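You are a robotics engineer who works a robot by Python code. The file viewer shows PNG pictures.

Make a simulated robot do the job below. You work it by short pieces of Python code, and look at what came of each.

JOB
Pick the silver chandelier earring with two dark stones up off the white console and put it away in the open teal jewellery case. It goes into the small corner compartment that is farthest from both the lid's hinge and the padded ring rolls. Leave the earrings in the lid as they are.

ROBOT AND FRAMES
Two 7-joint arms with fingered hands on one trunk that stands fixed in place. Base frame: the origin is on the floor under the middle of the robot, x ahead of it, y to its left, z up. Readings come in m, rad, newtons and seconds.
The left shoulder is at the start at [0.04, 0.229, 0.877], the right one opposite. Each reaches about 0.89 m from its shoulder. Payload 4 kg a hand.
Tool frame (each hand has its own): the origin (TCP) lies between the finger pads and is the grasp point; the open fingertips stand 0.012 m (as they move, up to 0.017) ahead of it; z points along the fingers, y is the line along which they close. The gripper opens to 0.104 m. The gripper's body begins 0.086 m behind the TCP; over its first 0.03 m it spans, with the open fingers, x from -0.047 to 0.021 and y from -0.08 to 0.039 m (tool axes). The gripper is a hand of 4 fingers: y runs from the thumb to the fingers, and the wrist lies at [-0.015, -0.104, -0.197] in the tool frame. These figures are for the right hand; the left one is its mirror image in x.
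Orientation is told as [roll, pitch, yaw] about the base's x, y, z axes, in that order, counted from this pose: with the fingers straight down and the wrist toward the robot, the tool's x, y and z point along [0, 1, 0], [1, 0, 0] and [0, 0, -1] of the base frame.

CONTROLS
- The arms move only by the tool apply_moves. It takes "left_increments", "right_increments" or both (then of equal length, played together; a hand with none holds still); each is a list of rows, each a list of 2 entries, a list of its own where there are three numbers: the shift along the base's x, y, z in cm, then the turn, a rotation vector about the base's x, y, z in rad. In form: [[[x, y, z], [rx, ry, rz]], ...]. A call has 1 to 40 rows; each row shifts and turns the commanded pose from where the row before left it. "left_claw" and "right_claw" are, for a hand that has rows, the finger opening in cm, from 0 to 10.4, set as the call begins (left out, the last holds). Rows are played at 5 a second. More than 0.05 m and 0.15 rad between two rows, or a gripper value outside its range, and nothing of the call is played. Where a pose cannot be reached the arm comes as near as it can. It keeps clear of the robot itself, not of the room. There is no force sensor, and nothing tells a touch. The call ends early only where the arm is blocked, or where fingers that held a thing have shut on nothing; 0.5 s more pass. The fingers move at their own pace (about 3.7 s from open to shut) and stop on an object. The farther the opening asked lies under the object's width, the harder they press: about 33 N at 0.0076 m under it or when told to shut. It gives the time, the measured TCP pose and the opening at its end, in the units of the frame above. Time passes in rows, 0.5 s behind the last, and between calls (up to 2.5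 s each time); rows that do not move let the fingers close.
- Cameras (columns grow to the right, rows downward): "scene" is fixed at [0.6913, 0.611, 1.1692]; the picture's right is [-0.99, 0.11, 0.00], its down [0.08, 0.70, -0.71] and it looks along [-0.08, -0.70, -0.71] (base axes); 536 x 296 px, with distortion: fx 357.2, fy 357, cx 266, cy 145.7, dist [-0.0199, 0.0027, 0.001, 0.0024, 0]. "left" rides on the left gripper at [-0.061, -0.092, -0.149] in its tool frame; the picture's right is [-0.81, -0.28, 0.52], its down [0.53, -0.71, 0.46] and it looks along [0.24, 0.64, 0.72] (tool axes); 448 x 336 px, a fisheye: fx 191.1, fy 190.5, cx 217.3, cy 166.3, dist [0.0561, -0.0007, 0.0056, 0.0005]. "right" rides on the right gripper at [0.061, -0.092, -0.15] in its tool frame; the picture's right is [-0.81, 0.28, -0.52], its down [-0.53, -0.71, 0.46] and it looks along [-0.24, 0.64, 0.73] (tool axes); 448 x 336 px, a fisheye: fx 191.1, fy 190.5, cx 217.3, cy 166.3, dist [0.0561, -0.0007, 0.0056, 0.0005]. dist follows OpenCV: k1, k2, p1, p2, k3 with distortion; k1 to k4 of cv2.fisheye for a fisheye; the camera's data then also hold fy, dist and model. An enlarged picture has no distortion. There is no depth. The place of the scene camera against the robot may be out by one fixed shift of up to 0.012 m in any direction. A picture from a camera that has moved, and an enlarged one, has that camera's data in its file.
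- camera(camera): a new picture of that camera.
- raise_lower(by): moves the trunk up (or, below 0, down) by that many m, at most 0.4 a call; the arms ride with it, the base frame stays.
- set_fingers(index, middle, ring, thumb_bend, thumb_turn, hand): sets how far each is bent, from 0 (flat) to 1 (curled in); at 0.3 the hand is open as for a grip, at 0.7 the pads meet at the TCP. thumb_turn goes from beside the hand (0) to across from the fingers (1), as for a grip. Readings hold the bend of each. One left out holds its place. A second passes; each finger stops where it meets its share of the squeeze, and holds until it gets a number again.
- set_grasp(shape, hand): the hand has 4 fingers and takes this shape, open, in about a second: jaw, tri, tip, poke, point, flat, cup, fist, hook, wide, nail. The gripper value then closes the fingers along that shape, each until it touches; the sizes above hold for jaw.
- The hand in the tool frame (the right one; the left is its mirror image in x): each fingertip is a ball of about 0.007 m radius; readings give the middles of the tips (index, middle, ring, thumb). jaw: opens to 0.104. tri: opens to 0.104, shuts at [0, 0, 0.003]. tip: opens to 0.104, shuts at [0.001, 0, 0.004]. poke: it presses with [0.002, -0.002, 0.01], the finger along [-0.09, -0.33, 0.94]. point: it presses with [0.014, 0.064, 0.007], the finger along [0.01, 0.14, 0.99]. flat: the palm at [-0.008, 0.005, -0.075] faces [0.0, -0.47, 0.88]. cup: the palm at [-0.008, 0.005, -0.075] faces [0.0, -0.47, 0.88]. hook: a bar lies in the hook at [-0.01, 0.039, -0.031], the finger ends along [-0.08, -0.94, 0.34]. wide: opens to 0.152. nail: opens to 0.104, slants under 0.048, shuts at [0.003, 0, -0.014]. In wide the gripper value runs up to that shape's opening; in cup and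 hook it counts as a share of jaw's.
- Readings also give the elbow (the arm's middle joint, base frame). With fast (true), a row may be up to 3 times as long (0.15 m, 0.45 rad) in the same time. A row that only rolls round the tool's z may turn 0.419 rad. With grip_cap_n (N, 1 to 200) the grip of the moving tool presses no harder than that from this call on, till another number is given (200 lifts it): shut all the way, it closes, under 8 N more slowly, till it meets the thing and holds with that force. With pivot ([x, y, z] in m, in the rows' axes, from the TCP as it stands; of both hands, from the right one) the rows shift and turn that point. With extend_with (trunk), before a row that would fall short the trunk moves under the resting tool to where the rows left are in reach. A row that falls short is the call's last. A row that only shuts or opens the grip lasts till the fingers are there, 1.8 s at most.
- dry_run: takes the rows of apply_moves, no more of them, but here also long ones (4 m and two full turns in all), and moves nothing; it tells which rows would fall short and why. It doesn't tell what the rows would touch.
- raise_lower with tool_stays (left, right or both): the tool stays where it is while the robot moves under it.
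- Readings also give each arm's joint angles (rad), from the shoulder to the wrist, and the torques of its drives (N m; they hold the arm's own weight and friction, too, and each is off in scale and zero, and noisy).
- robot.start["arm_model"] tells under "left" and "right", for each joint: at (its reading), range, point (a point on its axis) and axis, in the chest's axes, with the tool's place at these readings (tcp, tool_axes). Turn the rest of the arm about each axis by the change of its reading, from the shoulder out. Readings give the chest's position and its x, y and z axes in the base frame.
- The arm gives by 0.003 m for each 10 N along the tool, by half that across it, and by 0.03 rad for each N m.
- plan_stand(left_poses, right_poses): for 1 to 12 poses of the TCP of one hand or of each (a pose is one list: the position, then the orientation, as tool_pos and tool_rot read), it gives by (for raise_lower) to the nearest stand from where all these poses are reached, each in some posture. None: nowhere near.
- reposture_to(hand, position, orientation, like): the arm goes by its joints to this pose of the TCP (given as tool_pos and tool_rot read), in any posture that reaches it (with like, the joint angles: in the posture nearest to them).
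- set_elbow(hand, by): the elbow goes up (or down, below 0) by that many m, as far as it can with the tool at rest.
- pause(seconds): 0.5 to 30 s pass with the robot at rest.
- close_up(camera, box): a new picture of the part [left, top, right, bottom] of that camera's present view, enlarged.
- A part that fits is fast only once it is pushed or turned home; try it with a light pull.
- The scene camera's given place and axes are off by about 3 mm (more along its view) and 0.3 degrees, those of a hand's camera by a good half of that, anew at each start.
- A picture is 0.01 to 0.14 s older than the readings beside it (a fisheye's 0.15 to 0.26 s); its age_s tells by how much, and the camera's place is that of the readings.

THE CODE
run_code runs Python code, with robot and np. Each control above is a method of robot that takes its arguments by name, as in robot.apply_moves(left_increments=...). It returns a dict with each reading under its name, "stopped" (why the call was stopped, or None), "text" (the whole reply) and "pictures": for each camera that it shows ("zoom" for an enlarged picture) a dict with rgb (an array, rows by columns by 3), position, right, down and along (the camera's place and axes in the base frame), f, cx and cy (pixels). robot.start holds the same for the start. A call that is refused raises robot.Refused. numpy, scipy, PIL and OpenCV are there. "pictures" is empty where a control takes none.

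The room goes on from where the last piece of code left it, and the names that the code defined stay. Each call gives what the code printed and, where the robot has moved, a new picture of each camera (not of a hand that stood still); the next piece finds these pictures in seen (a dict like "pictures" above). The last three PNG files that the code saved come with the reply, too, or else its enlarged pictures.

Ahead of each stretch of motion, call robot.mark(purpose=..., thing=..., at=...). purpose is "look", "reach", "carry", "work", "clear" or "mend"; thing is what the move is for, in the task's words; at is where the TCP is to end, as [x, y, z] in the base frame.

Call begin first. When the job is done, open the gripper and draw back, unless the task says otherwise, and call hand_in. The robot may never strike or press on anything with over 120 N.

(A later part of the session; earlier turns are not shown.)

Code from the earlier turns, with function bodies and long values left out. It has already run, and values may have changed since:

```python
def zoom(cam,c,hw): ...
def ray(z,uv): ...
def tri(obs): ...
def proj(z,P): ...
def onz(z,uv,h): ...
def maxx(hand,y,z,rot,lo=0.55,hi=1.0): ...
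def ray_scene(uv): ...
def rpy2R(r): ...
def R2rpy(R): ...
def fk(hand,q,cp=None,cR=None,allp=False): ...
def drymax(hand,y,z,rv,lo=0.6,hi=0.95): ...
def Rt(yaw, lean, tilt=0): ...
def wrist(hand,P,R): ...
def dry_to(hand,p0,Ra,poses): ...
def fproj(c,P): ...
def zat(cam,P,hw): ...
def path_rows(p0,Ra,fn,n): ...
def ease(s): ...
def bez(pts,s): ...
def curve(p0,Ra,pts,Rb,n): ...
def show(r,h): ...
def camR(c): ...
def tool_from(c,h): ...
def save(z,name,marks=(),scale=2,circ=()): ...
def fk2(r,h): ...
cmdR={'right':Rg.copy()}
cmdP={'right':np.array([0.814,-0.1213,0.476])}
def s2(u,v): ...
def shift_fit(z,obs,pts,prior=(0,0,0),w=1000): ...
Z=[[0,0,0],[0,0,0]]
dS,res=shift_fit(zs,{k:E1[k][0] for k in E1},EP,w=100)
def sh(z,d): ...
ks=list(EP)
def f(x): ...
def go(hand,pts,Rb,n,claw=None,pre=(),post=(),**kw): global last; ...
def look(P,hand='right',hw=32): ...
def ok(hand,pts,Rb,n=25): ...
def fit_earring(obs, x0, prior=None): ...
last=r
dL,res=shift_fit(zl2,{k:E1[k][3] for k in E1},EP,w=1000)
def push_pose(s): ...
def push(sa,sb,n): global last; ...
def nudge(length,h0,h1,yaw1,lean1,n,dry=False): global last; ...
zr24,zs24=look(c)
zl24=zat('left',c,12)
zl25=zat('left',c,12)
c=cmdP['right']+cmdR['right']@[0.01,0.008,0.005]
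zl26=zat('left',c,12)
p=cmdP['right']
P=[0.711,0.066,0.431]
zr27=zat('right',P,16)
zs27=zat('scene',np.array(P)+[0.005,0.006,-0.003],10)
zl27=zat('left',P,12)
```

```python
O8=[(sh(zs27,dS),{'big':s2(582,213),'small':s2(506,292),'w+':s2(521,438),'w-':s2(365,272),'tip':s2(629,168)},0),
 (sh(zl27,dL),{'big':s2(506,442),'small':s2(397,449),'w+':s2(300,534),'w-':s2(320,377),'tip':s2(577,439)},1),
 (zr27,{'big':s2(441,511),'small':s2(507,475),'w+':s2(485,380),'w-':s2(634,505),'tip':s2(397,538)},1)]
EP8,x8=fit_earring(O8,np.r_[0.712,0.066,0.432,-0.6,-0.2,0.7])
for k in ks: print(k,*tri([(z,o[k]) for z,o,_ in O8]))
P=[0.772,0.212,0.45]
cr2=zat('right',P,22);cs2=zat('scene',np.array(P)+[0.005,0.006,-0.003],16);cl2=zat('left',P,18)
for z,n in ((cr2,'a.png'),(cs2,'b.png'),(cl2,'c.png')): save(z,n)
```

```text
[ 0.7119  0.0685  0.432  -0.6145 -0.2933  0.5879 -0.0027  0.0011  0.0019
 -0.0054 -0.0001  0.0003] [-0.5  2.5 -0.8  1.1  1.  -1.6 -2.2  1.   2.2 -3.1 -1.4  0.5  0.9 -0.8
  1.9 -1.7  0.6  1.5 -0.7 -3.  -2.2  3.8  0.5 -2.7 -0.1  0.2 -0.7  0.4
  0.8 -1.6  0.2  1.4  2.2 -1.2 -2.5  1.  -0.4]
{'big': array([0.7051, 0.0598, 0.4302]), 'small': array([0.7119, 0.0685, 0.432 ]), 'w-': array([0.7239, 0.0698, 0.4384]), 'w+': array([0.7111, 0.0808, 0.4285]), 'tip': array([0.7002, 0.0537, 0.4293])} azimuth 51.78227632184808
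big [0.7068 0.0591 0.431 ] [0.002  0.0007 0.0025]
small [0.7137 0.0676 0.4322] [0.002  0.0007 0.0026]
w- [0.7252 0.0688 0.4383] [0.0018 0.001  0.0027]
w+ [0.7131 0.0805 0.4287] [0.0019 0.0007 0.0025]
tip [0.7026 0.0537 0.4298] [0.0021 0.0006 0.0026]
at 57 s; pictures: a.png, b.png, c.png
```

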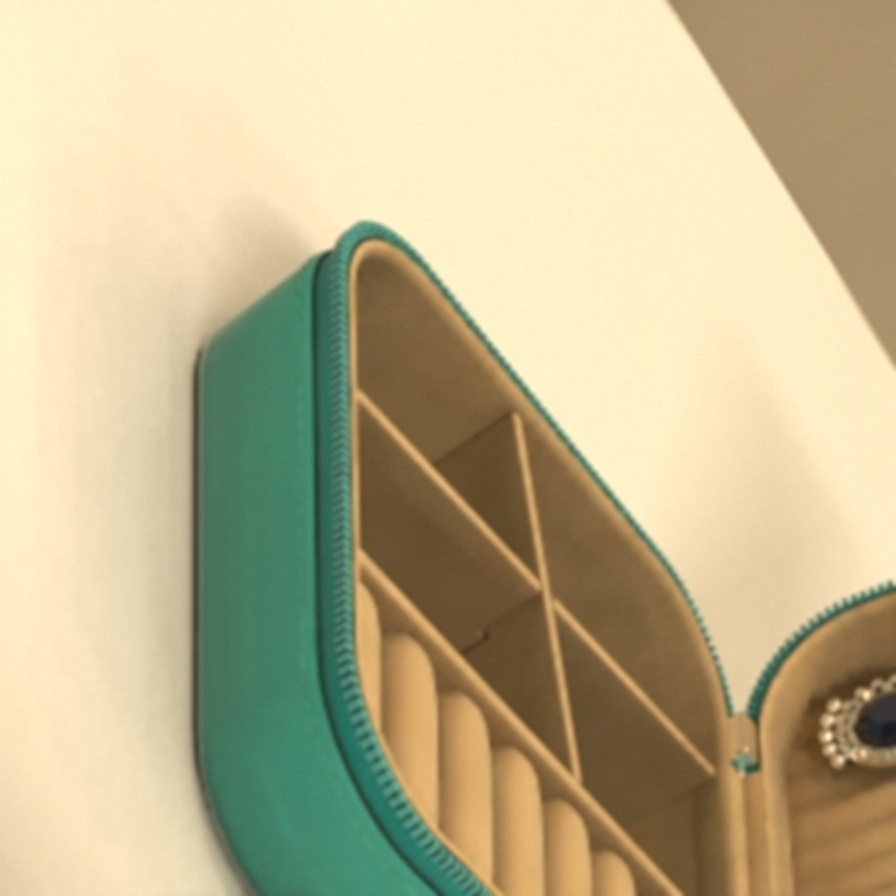

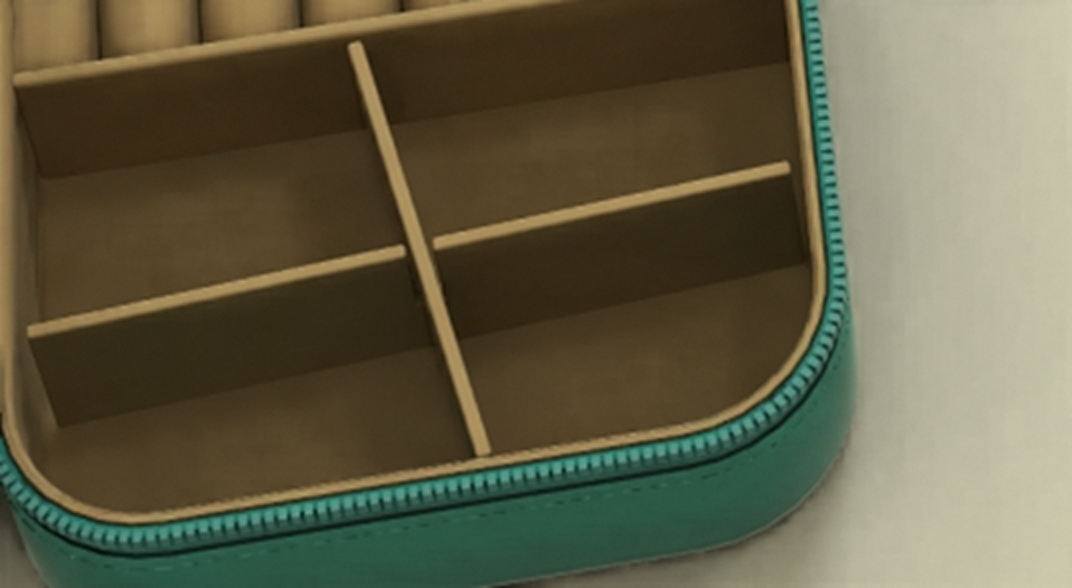

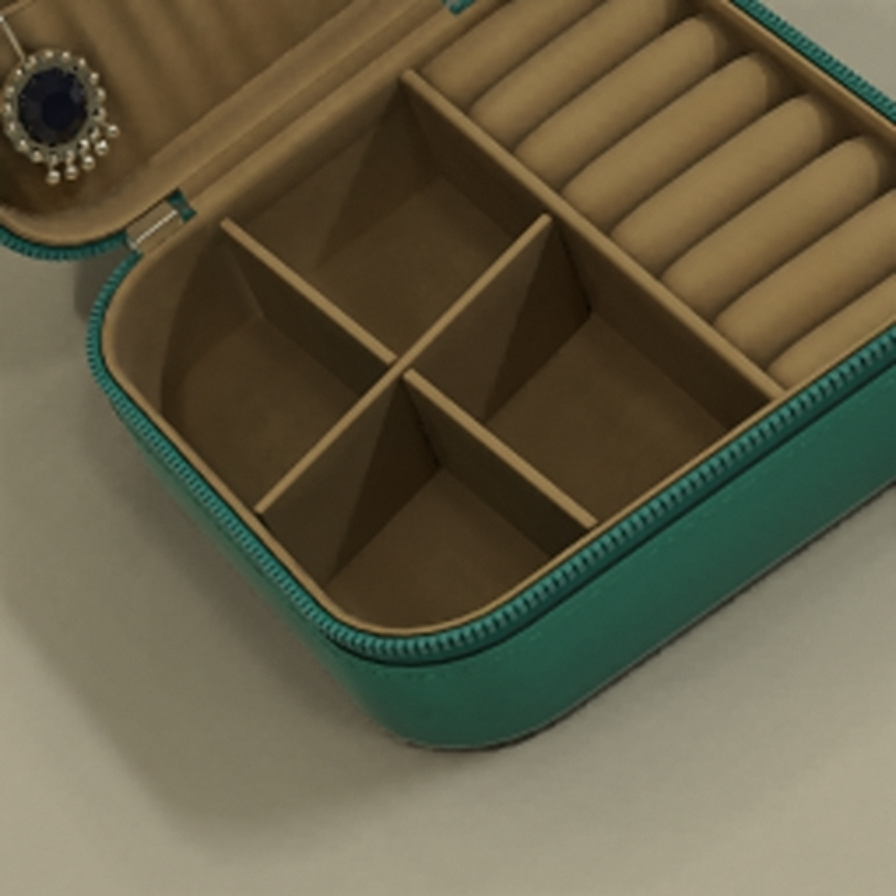

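```python
CP={'cross':[(546,593),(420,247),(401,365)],'front':[(359,394),(788,168),(594,525)],'outer':[(517,414),(484,455),(260,511)],'roll':[(578,782),(354,44),(548,217)],'hinge':[(714,772),(29,332),(226,222)]}
CC={}
for k,v in CP.items():
    v=[s2(*a) for a in v]
    CC[k],e=tri([(sh(cs2,dS),v[1]),(sh(cl2,dL),v[2])])
    print(k,CC[k],e,'|3',*tri([(cr2,v[0]),(sh(cs2,dS),v[1]),(sh(cl2,dL),v[2])]),'|LR',*tri([(cr2,v[0]),(cl2,v[2])]))
print('floor corner',*tri([(sh(cs2,dS),s2(458,340)),(sh(cl2,dL),s2(440,463))]))
for uv in [(805,168),(812,290),(790,360),(740,408),(680,427),(490,457)]: print('rim',onz(sh(cs2,dS),s2(*uv),0.4545))
yawL=np.radians(51.8-90)
RL=Rt(yawL,0,0)
Ph=np.array([0.709,0.065,0.462])
robot.mark(purpose='reach',thing='silver chandelier earring with two dark stones',at=[0.711,0.067,0.421])
r=robot.set_grasp(shape='nail',hand='left');show(r,'left')
go('left',[[0.63,0.16,0.64],[0.70,0.075,0.55],Ph],RL,17,claw=2.0)
P=[0.709,0.065,0.452]
zl28=zat('left',P,40);zr28=zat('right',[0.709,0.065,0.462],26);zs28=zat('scene',np.array(P)+[0.005,0.006,0.003],18)
p,R=tool_from(zl28,'left');print(p,R2rpy(R));tips=[p+R@np.array(last['left_fingertips'][i]) for i in (0,3)];print(tips)
save(zl28,'a.png',marks=EP8.values(),circ=tips);save(zr28,'b.png',marks=EP8.values(),circ=tips);save(sh(zs28,dS),'c.png',marks=EP8.values(),circ=tips)
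```

```text
cross [0.7856 0.2085 0.4538] [0.0007 0.0007] |3 [0.7876 0.2075 0.453 ] [0.003  0.0025 0.0006] |LR [0.7898 0.2067 0.4535] [0.0007 0.0007]
front [0.7413 0.2029 0.4539] [0.0006 0.0006] |3 [0.7435 0.2018 0.453 ] [0.0035 0.0027 0.0009] |LR [0.7459 0.2011 0.4535] [0.0011 0.0011]
outer [0.7777 0.2358 0.4532] [0.0007 0.0007] |3 [0.7796 0.235  0.453 ] [0.0033 0.0025 0.0008] |LR [0.7816 0.2341 0.4537] [0.001 0.001]
roll [0.7942 0.1803 0.4534] [0.0004 0.0004] |3 [0.7962 0.1791 0.4527] [0.003  0.0023 0.0008] |LR [0.7985 0.1785 0.453 ] [0.0009 0.0009]
hinge [0.8319 0.2142 0.4529] [0.0006 0.0006] |3 [0.8339 0.2133 0.4526] [0.0033 0.0024 0.0009] |LR [0.836  0.2125 0.4532] [0.0011 0.0011]
floor corner [0.7836 0.21   0.4336] [0.001 0.001]
rim [0.7389 0.2041 0.4545]
rim [0.7384 0.2203 0.4545]
rim [0.7412 0.229  0.4545]
rim [0.7472 0.2345 0.4545]
rim [0.7543 0.2361 0.4545]
rim [0.7765 0.2375 0.4545]
time_s 57.9
stopped None
left_tool_pos [0.5321, 0.3312, 0.6725]
left_tool_rot [0.0, 0.001, -0.001]
left_opening 0.1033
left_bend [0.31, 0.92, 0.92, 0.3, 0.97]
left_fingertips [[-0.0013, 0.058, 0.003], [0.0084, -0.0036, -0.0457], [0.0248, -0.008, -0.0517], [0.0, -0.0585, 0.0026]]
left_joint angles [0.789, 0.75, -0.178, 2.028, 0.815, -1.906, 0.456]
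left_joint torques [14.62, 8.18, 5.7, -0.05, -0.42, 0.48, -0.03]
left_elbow [0.2436, 0.4614, 0.6365]
trunk travel left (down, up) [0.0, 0.507]
chest position [0.0111, -0.0004, 0.7963]
chest axes [[0.9999, 0.0, -0.0136], [0.0, 1.0, 0.0], [0.0136, 0.0, 0.9999]]
time_s 62.4
stopped None
left_tool_pos [0.7079, 0.0638, 0.4629]
left_tool_rot [0.002, 0.006, -0.663]
left_opening 0.0196
left_bend [0.72, 0.93, 0.95, 0.5, 1.0]
left_fingertips [[-0.0028, 0.0177, -0.013], [0.0087, -0.0039, -0.047], [0.0248, -0.0073, -0.0542], [-0.0019, -0.0183, -0.0157]]
left_joint angles [1.0, 0.178, -0.724, 1.014, 0.806, -1.131, -0.192]
left_joint torques [21.53, 0.79, 5.4, 3.19, -0.06, 0.47, 0.02]
left_elbow [0.3421, 0.2704, 0.6303]
trunk travel left (down, up) [0.0, 0.507]
chest position [0.0112, -0.0004, 0.7965]
chest axes [[0.9999, 0.0, -0.0137], [0.0, 1.0, 0.0], [0.0137, 0.0, 0.9999]]
fk [0.7069 0.0644 0.4651] [ 0.0013  0.0058 -0.664 ] cmd [0.709 0.065 0.462] [ 0.      0.     -0.6667]
[0.7068 0.064  0.4635] [-0.0022  0.0054 -0.6665]
[array([0.7191, 0.0508, 0.4764]), array([0.6914, 0.0738, 0.4793])]
at 62 s; pictures: scene, left, a.png, b.png, c.png
```

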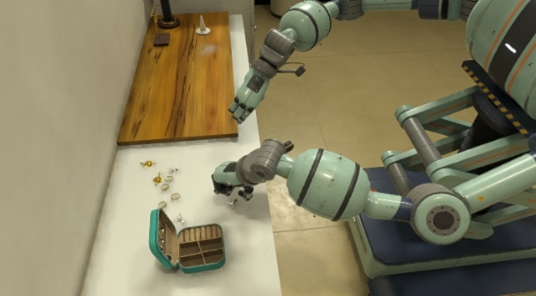

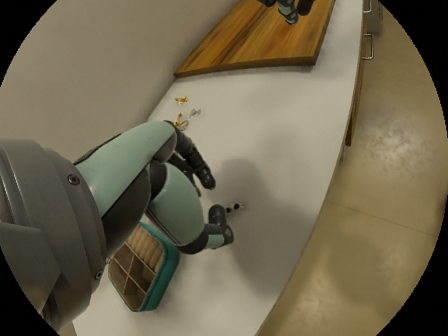

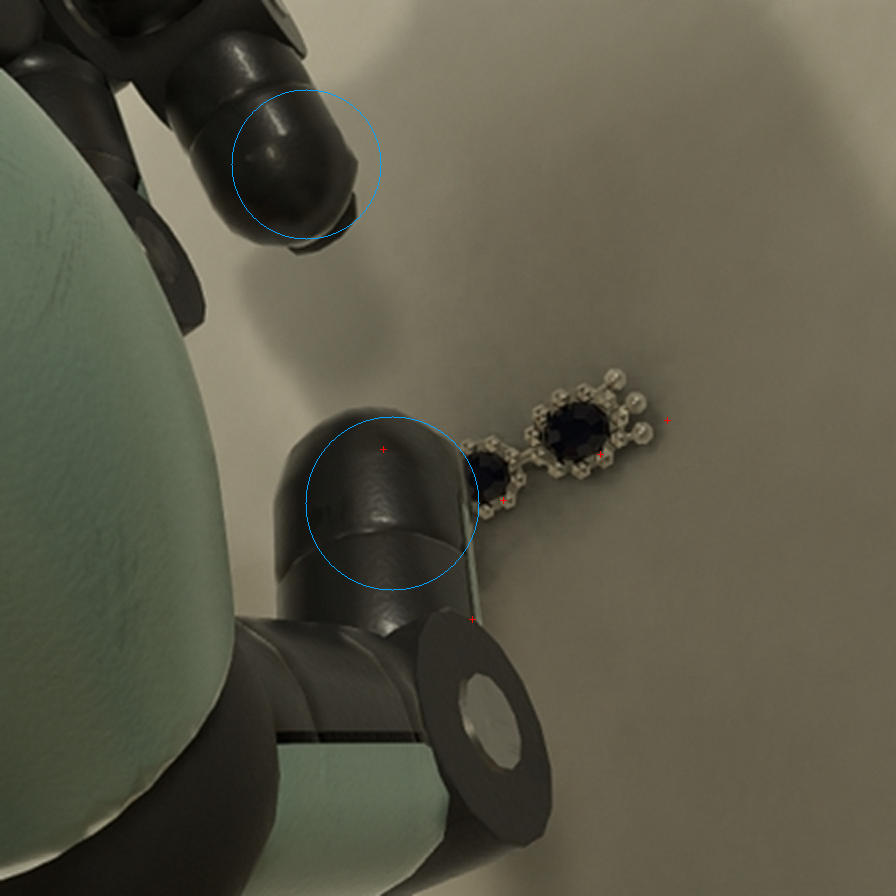

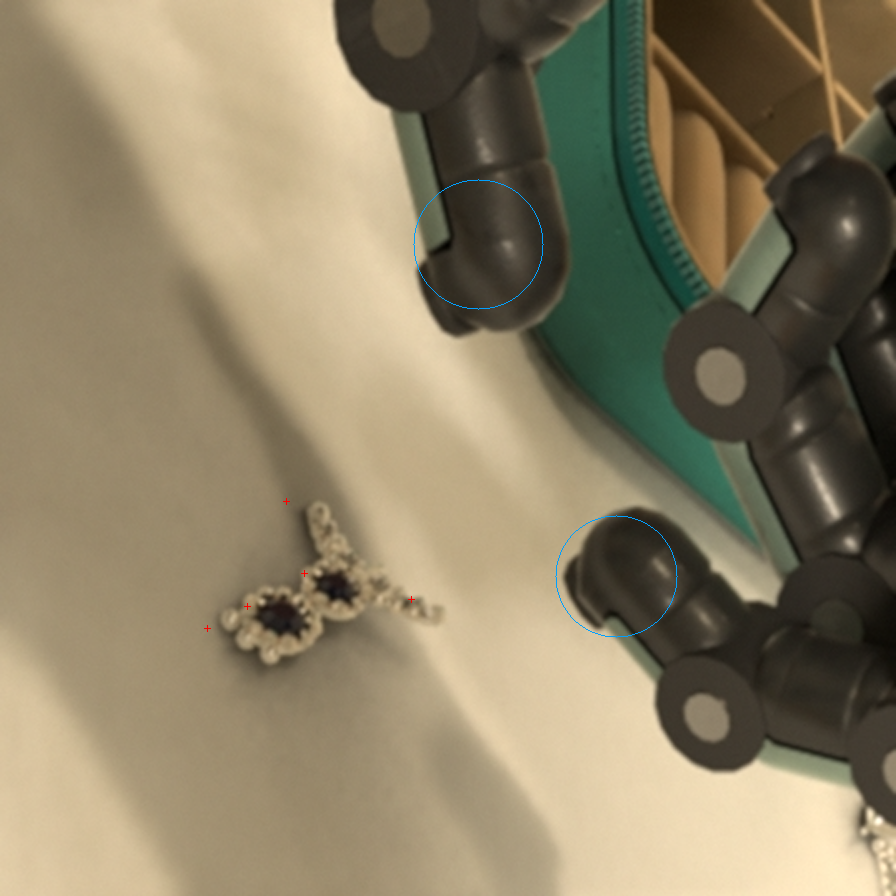

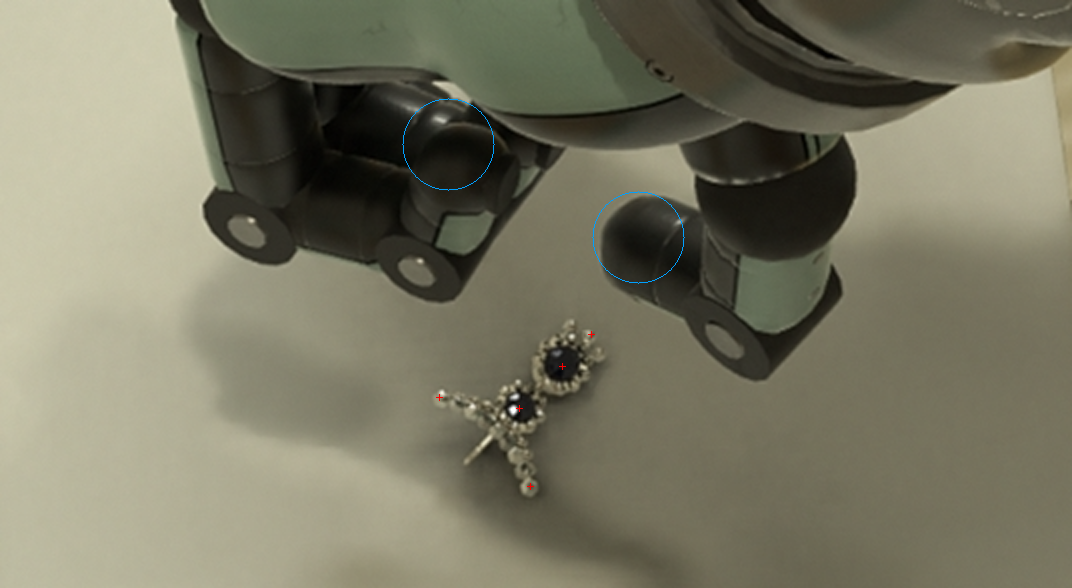

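```python
OL={'big':(576,432),'small':(484,477),'tip':(635,403),'thumb':(375,507),'index':(283,168)}
OR={'big':(278,618),'small':(335,587),'tip':(247,638),'thumb':(500,260),'index':(640,568)}
TT={}
for k in OL:
    TT[k],e=tri([(zl28,s2(*OL[k])),(zr28,s2(*OR[k]))]);print(k,TT[k],e,'tool',R.T@(TT[k]-p))
az=np.radians(51.8);eu=np.array([np.cos(az),np.sin(az),0]);ev=np.array([-np.sin(az),np.cos(az),0]);F=np.array([eu,ev,[0,0,1]])
for k in TT: print(k,'uvz',F@(TT[k]-TT['small'])*1000)
for k in ('big','small','tip'): print('left-left',k,*tri([(zl28,s2(*OL[k])),(zl27,O8[1][1][k])]))
for k,uv in (('thumb',(460,335)),('thumb',(425,268)),('index',(568,572)),('index',(597,624))):
    o,d=ray(zr28,s2(*uv));t=((TT[k]-o)@eu)/(d@eu);print(k,'nail',F@(o+t*d-TT[k])*1000)
```

```text
big [0.7077 0.0589 0.4324] [0.0003 0.0003] tool [-0.0033  0.004   0.0311]
small [0.7144 0.0673 0.4342] [0.0005 0.0005] tool [0.0074 0.0041 0.0292]
tip [0.7036 0.0536 0.4318] [0.0005 0.0005] tool [-0.0101  0.004   0.0317]
thumb [0.6941 0.0746 0.4788] [0.0009 0.0009] tool [ 0.0004 -0.0167 -0.0152]
index [0.7203 0.0521 0.4781] [0.0005 0.0005] tool [-0.001   0.0179 -0.0148]
big uvz [-10.7177   0.0416  -1.8344]
small uvz [0. 0. 0.]
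tip uvz [-17.5175   0.0113  -2.412 ]
thumb uvz [-6.8516 20.4592 44.5441]
index uvz [ -8.2754 -14.0635  43.9248]
left-left big [0.7085 0.0589 0.431 ] [0.0002 0.0002]
left-left small [0.7153 0.0674 0.4322] [0.0002 0.0002]
left-left tip [0.7043 0.0535 0.4299] [0.0002 0.0002]
thumb nail [-0.     -4.8624 -8.0476]
thumb nail [-0.      2.5881 -8.1078]
index nail [-0.      2.9292 -8.2274]
index nail [-0.     -3.4671 -7.9732]
at 62 s; pictures: none, as the robot has not moved
```

```python
dv=F.T@np.array([-0.002,-0.0038,-0.040]);Pt=cmdP['left']+dv
robot.mark(purpose='reach',thing='silver chandelier earring with two dark stones',at=[round(float(a),3) for a in Pt])
go('left',[[Pt[0],Pt[1],0.445],Pt],Rt(yawL,0,np.radians(0.7)),7)
def lookL(P,hl=32,hr=18,hs=12):
    a=zat('left',P,hl);b=zat('right',np.array(P)+[0.003,0,0.002],hr);c=zat('scene',np.array(P)+[0.005,0.004,-0.003],hs)
    p,R=tool_from(a,'left');print(p,R2rpy(R));print([p+R@np.array(last['left_fingertips'][i]) for i in (0,3)])
    save(a,'a.png');save(b,'b.png');save(c,'c.png');return a,b,c
zl29,zr29,zs29=lookL([0.708,0.061,0.433])
```

```text
time_s 64.1
stopped None
left_tool_pos [0.7101, 0.0611, 0.423]
left_tool_rot [-0.001, -0.012, -0.665]
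left_opening 0.0196
left_bend [0.72, 0.93, 0.95, 0.5, 1.0]
left_fingertips [[-0.0028, 0.0177, -0.013], [0.0087, -0.0039, -0.047], [0.0248, -0.0073, -0.0542], [-0.0019, -0.0183, -0.0157]]
left_joint angles [0.956, 0.154, -0.724, 0.939, 0.799, -1.026, -0.243]
left_joint torques [21.75, 0.26, 4.98, 3.91, -0.08, 0.6, 0.05]
left_elbow [0.3344, 0.2615, 0.6169]
trunk travel left (down, up) [0.0, 0.507]
chest position [0.0113, -0.0004, 0.7965]
chest axes [[0.9999, 0.0, -0.0138], [0.0, 1.0, 0.0], [0.0138, 0.0, 0.9999]]
fk [0.7083 0.0614 0.4239] [ 0.0012 -0.0127 -0.6636] cmd [0.7107 0.0611 0.422 ] [ 0.     -0.0122 -0.6667]
[0.7072 0.0595 0.4218] [-0.0031 -0.011  -0.6652]
[array([0.7193, 0.0465, 0.435 ]), array([0.6915, 0.0695, 0.4373])]
at 64 s; pictures: scene, left, a.png, b.png, c.png
```

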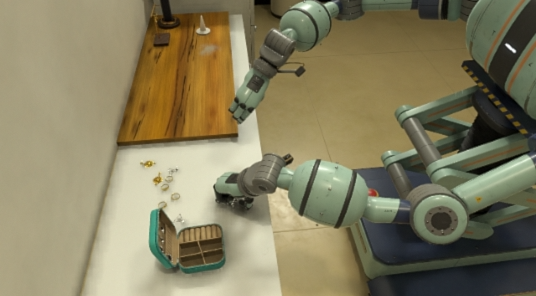

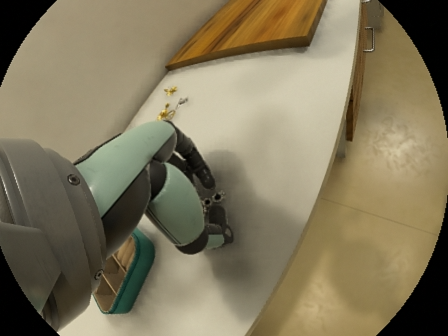

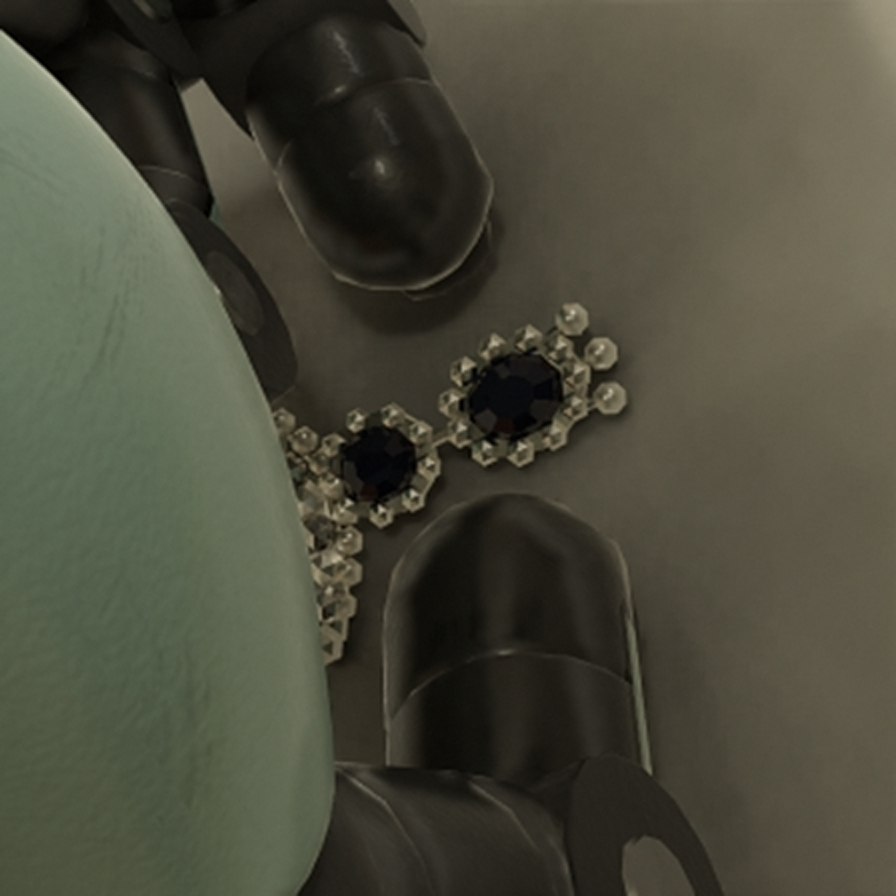

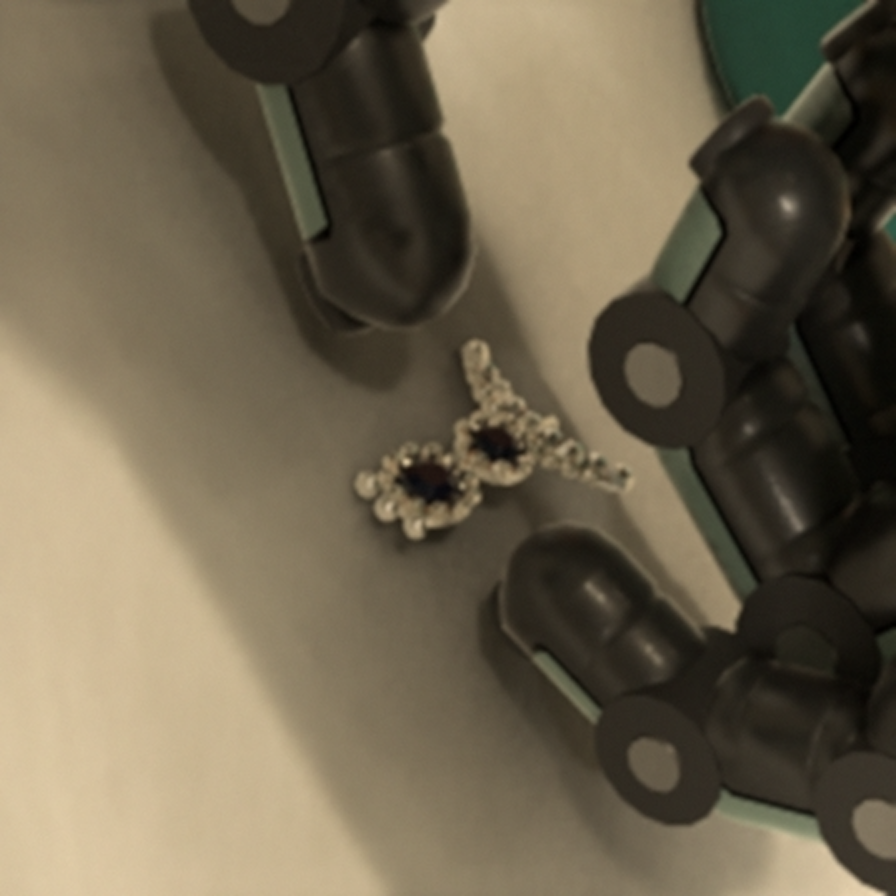

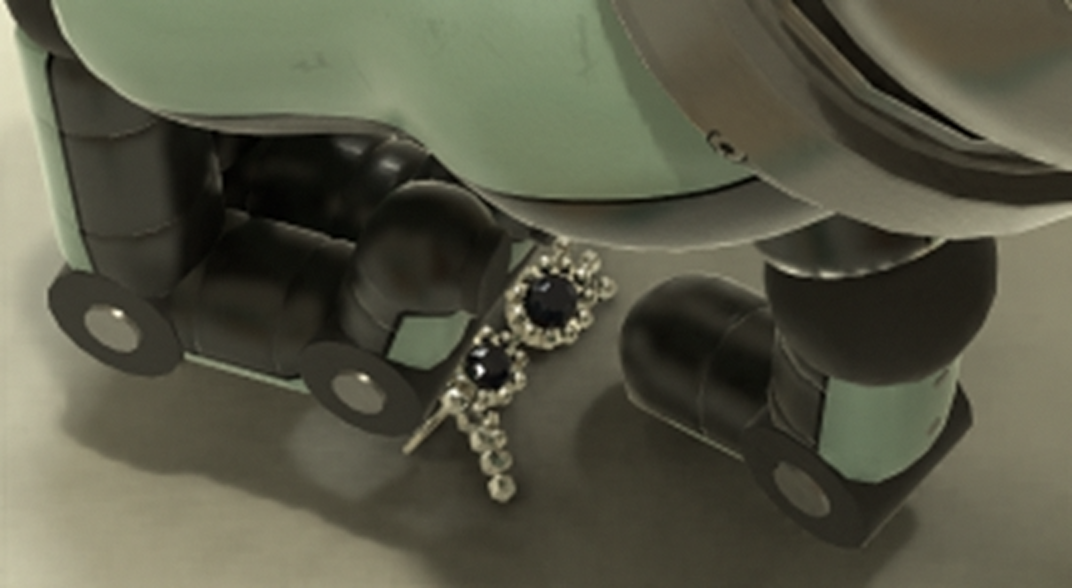

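```python
OL={'big':(516,394),'small':(380,463),'tip':(601,353),'thumb':(508,617),'index':(393,192)}
OR={'big':(430,483),'small':(495,445),'tip':(388,508),'thumb':(387,238),'index':(580,603)}
p,R=tool_from(zl29,'left');T2={}
for k in OL:
    T2[k],e=tri([(zl29,s2(*OL[k])),(zr29,s2(*OR[k]))]);print(k,T2[k],e,'tool',R.T@(T2[k]-p))
for k in T2: print(k,'uvz',F@(T2[k]-T2['small'])*1000)
```

```text
big [0.706  0.0571 0.4334] [0.0014 0.0014] tool [-0.0027  0.0007 -0.0116]
small [0.7126 0.0655 0.4348] [0.0014 0.0014] tool [ 0.008   0.0007 -0.013 ]
tip [0.702  0.052  0.4323] [0.0014 0.0014] tool [-0.0091  0.0007 -0.0105]
thumb [0.6911 0.0702 0.4424] [0.0012 0.0012] tool [-0.0016 -0.019  -0.0208]
index [0.7194 0.0486 0.4403] [0.0019 0.0019] tool [-0.0011  0.0165 -0.0183]
big uvz [-10.6768   0.0175  -1.3509]
small uvz [0. 0. 0.]
tip uvz [-17.0973   0.0029  -2.4152]
thumb uvz [-9.5288 19.8273  7.6407]
index uvz [ -9.033  -15.7651   5.499 ]
at 64 s; pictures: none, as the robot has not moved
```

```python
Pt=cmdP['left']+F.T@np.array([-0.0007,-0.002,-0.0024])
go('left',[Pt],Rt(yawL,0,np.radians(1.2)),2)
zl30,zr30,zs30=lookL([0.708,0.061,0.433])
```

```text
time_s 64.9
stopped None
left_tool_pos [0.7098, 0.0603, 0.421]
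left_tool_rot [0.005, -0.017, -0.666]
left_opening 0.0196
left_bend [0.72, 0.93, 0.95, 0.5, 1.0]
left_fingertips [[-0.0028, 0.0177, -0.013], [0.0087, -0.0039, -0.047], [0.0248, -0.0073, -0.0542], [-0.0019, -0.0183, -0.0157]]
left_joint angles [0.955, 0.15, -0.726, 0.935, 0.796, -1.016, -0.244]
left_joint torques [21.2, 0.85, 4.74, 3.52, -0.08, 0.62, 0.11]
left_elbow [0.3328, 0.2606, 0.6153]
trunk travel left (down, up) [0.0, 0.507]
chest position [0.0113, -0.0004, 0.7965]
chest axes [[0.9999, 0.0, -0.0138], [0.0, 1.0, 0.0], [0.0138, 0.0, 0.9999]]
fk [0.7091 0.0592 0.4227] [ 0.0043 -0.0182 -0.6647] cmd [0.7119 0.0593 0.4196] [ 0.     -0.0209 -0.6667]
[0.7085 0.0584 0.4213] [ 0.0008 -0.0187 -0.6669]
[array([0.7205, 0.0454, 0.4346]), array([0.6927, 0.0684, 0.4366])]
at 65 s; pictures: scene, a.png, b.png, c.png
```

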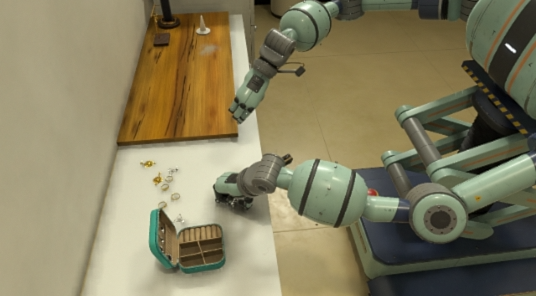

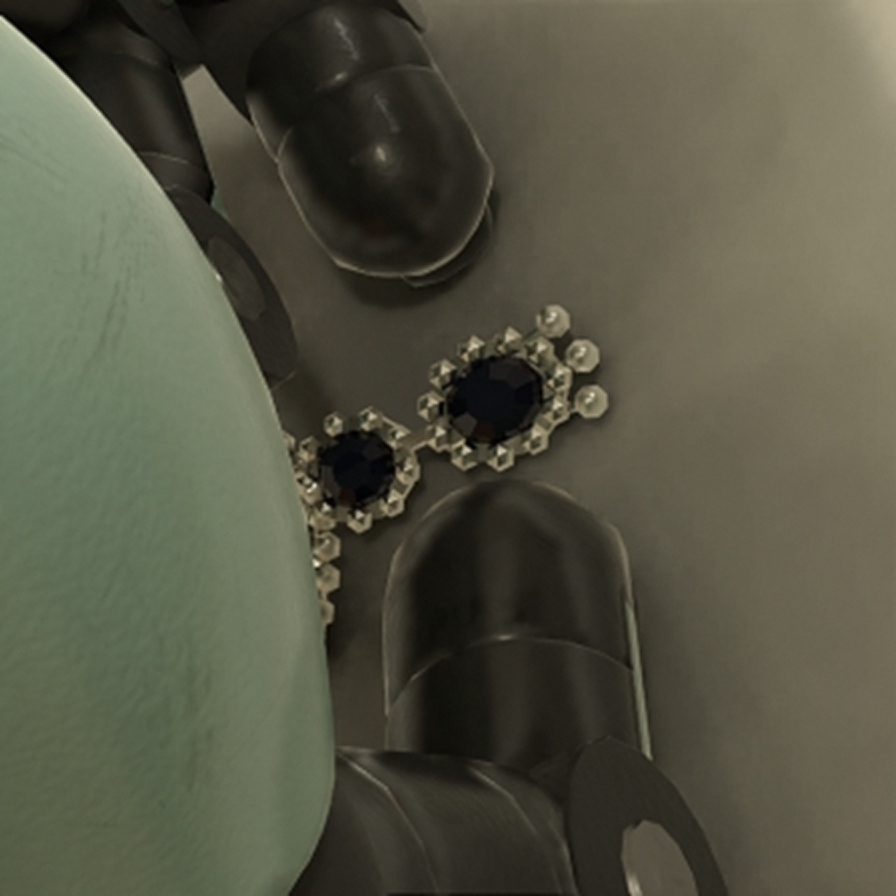

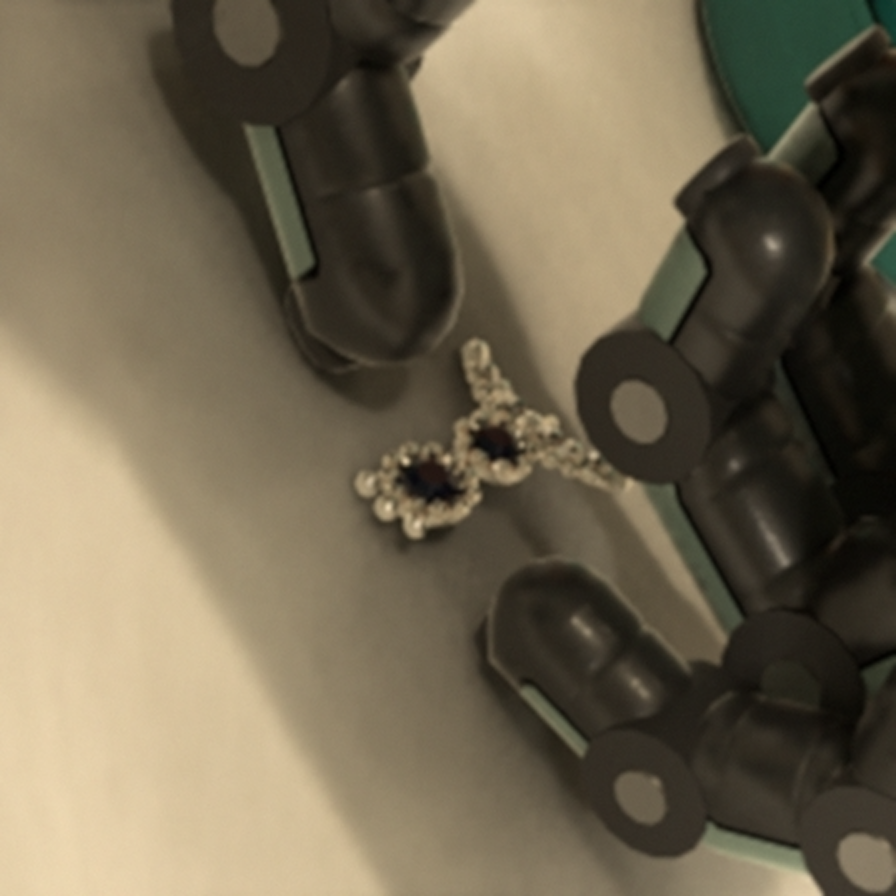

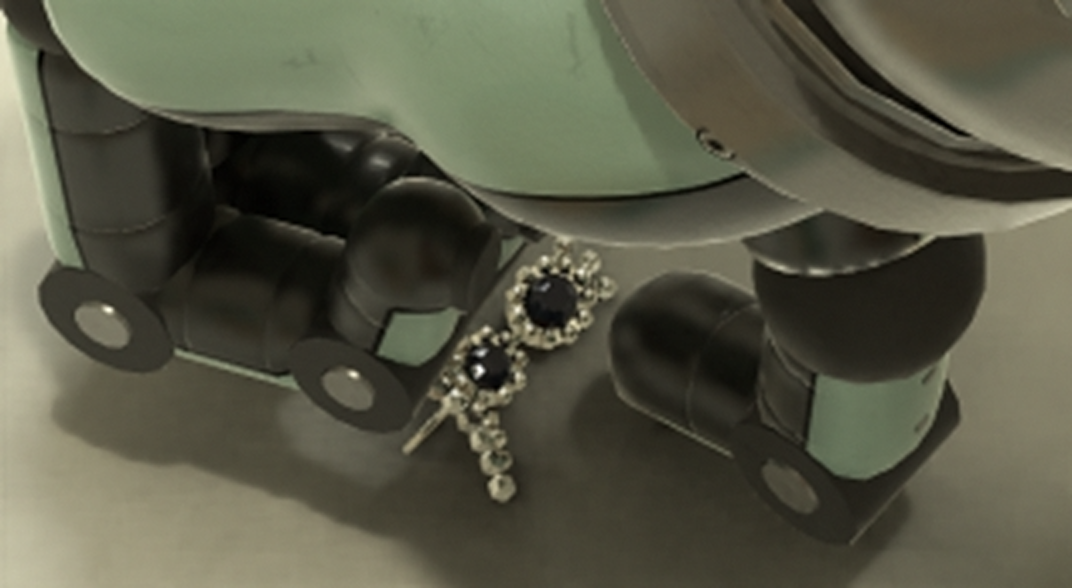

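```python
r=robot.apply_moves(left_increments=[[[0,0,-0.12],[0,0,0]]]+[Z]*7,left_claw=0,grip_cap_n=5);last=r;show(r,'left')
cmdP['left']=cmdP['left']+[0,0,-0.0012]
zl31,zr31,zs31=lookL([0.708,0.061,0.433])
```

```text
time_s 66.8
stopped None
left_tool_pos [0.7098, 0.0602, 0.4207]
left_tool_rot [0.005, -0.02, -0.666]
left_opening 0.0022
left_bend [0.76, 0.98, 1.0, 0.5, 1.0]
left_fingertips [[-0.0042, 0.0067, -0.0137], [0.0087, -0.0028, -0.0542], [0.0249, -0.0057, -0.0619], [-0.0027, -0.0118, -0.0153]]
left_joint angles [0.955, 0.15, -0.726, 0.935, 0.796, -1.014, -0.244]
left_joint torques [20.31, 0.99, 3.94, 2.62, -0.16, 0.37, -0.07]
left_elbow [0.335, 0.2596, 0.6149]
trunk travel left (down, up) [0.0, 0.507]
chest position [0.011, -0.0004, 0.7965]
chest axes [[0.9999, 0.0, -0.0134], [0.0, 1.0, 0.0], [0.0134, 0.0, 0.9999]]
[0.7085 0.0583 0.4209] [ 0.0008 -0.0193 -0.6665]
[array([0.711 , 0.051 , 0.4348]), array([0.6973, 0.0636, 0.436 ])]
at 67 s; pictures: scene, left, a.png, b.png, c.png
```

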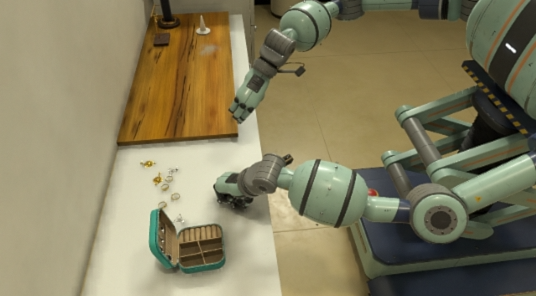

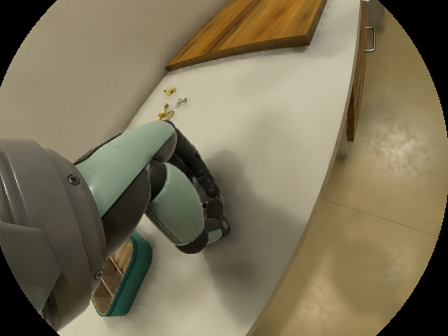

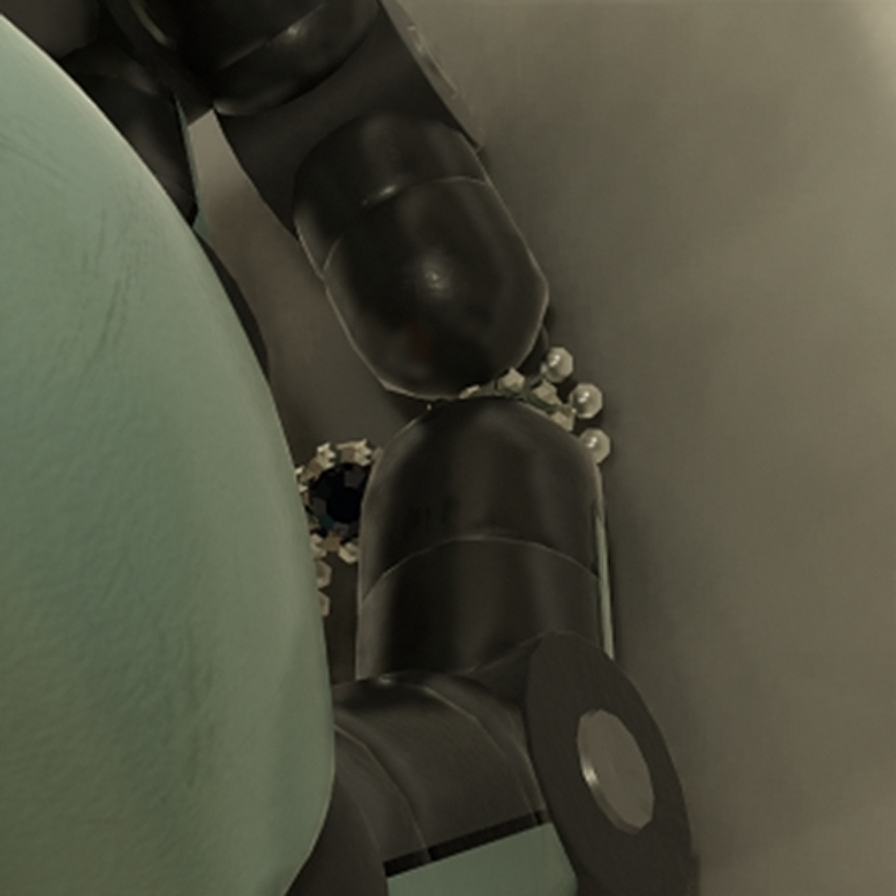

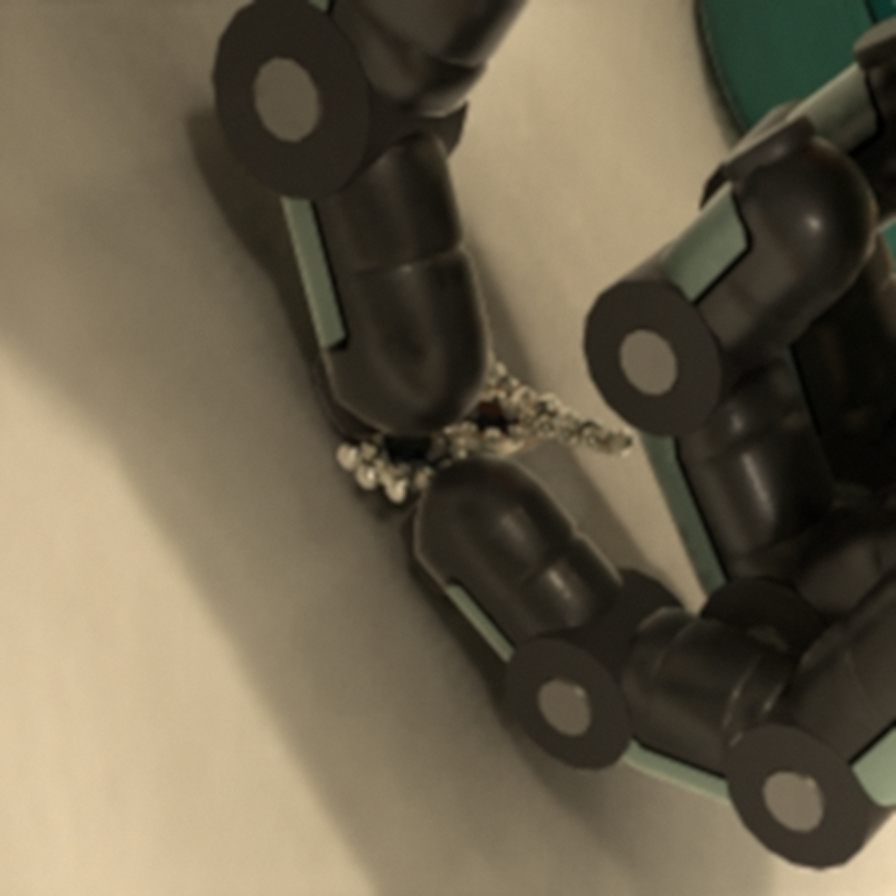

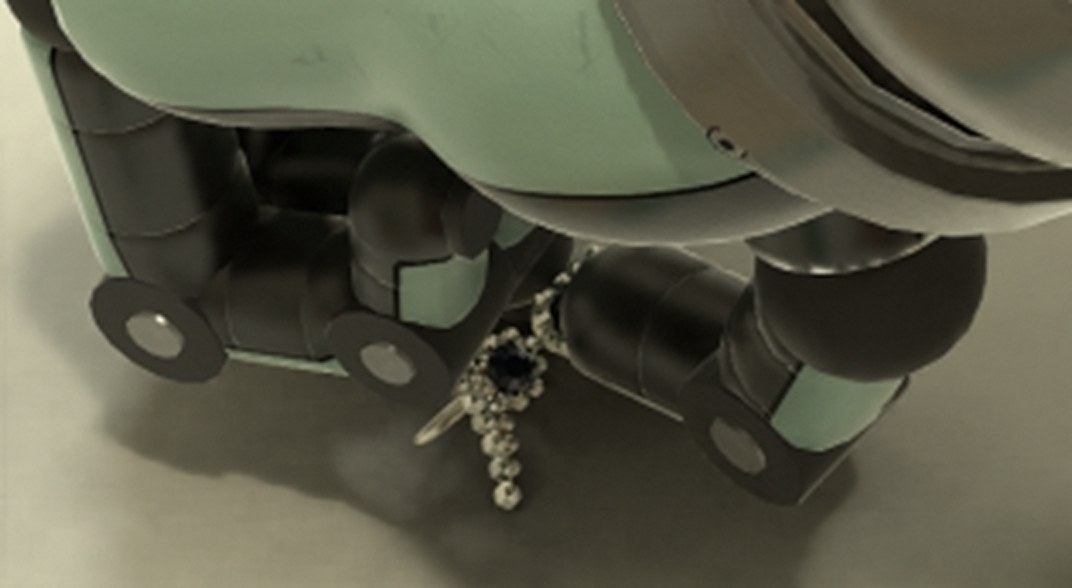

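```python
robot.mark(purpose='carry',thing='silver chandelier earring with two dark stones',at=[0.762,0.22,0.452])
r=robot.apply_moves(left_increments=[[[0,0,0.6],[0,0,0]],[[0,0,0.8],[0,0,0]]]);last=r;show(r,'left')
cmdP['left']=cmdP['left']+[0,0,0.014]
zl32,zr32,zs32=lookL([0.708,0.061,0.443])
```

```text
time_s 67.7
stopped None
left_tool_pos [0.7099, 0.0614, 0.4321]
left_tool_rot [0.005, -0.017, -0.664]
left_opening 0.0
left_bend [0.77, 1.0, 1.0, 0.5, 1.0]
left_fingertips [[-0.0043, 0.0035, -0.0152], [0.0081, -0.0031, -0.0573], [0.0252, -0.0046, -0.0634], [-0.0025, -0.0098, -0.0151]]
left_joint angles [0.963, 0.157, -0.723, 0.96, 0.794, -1.042, -0.232]
left_joint torques [21.53, 0.07, 4.76, 4.44, -0.07, 0.45, 0.11]
left_elbow [0.3343, 0.2649, 0.6184]
trunk travel left (down, up) [0.0, 0.507]
chest position [0.0113, -0.0004, 0.7965]
chest axes [[0.9999, 0.0, -0.0139], [0.0, 1.0, 0.0], [0.0139, 0.0, 0.9999]]
[0.7084 0.0598 0.4331] [ 0.0018 -0.0185 -0.6664]
[array([0.7083, 0.0544, 0.4484]), array([0.6989, 0.064 , 0.448 ])]
at 68 s; pictures: scene, left, a.png, b.png, c.png
```

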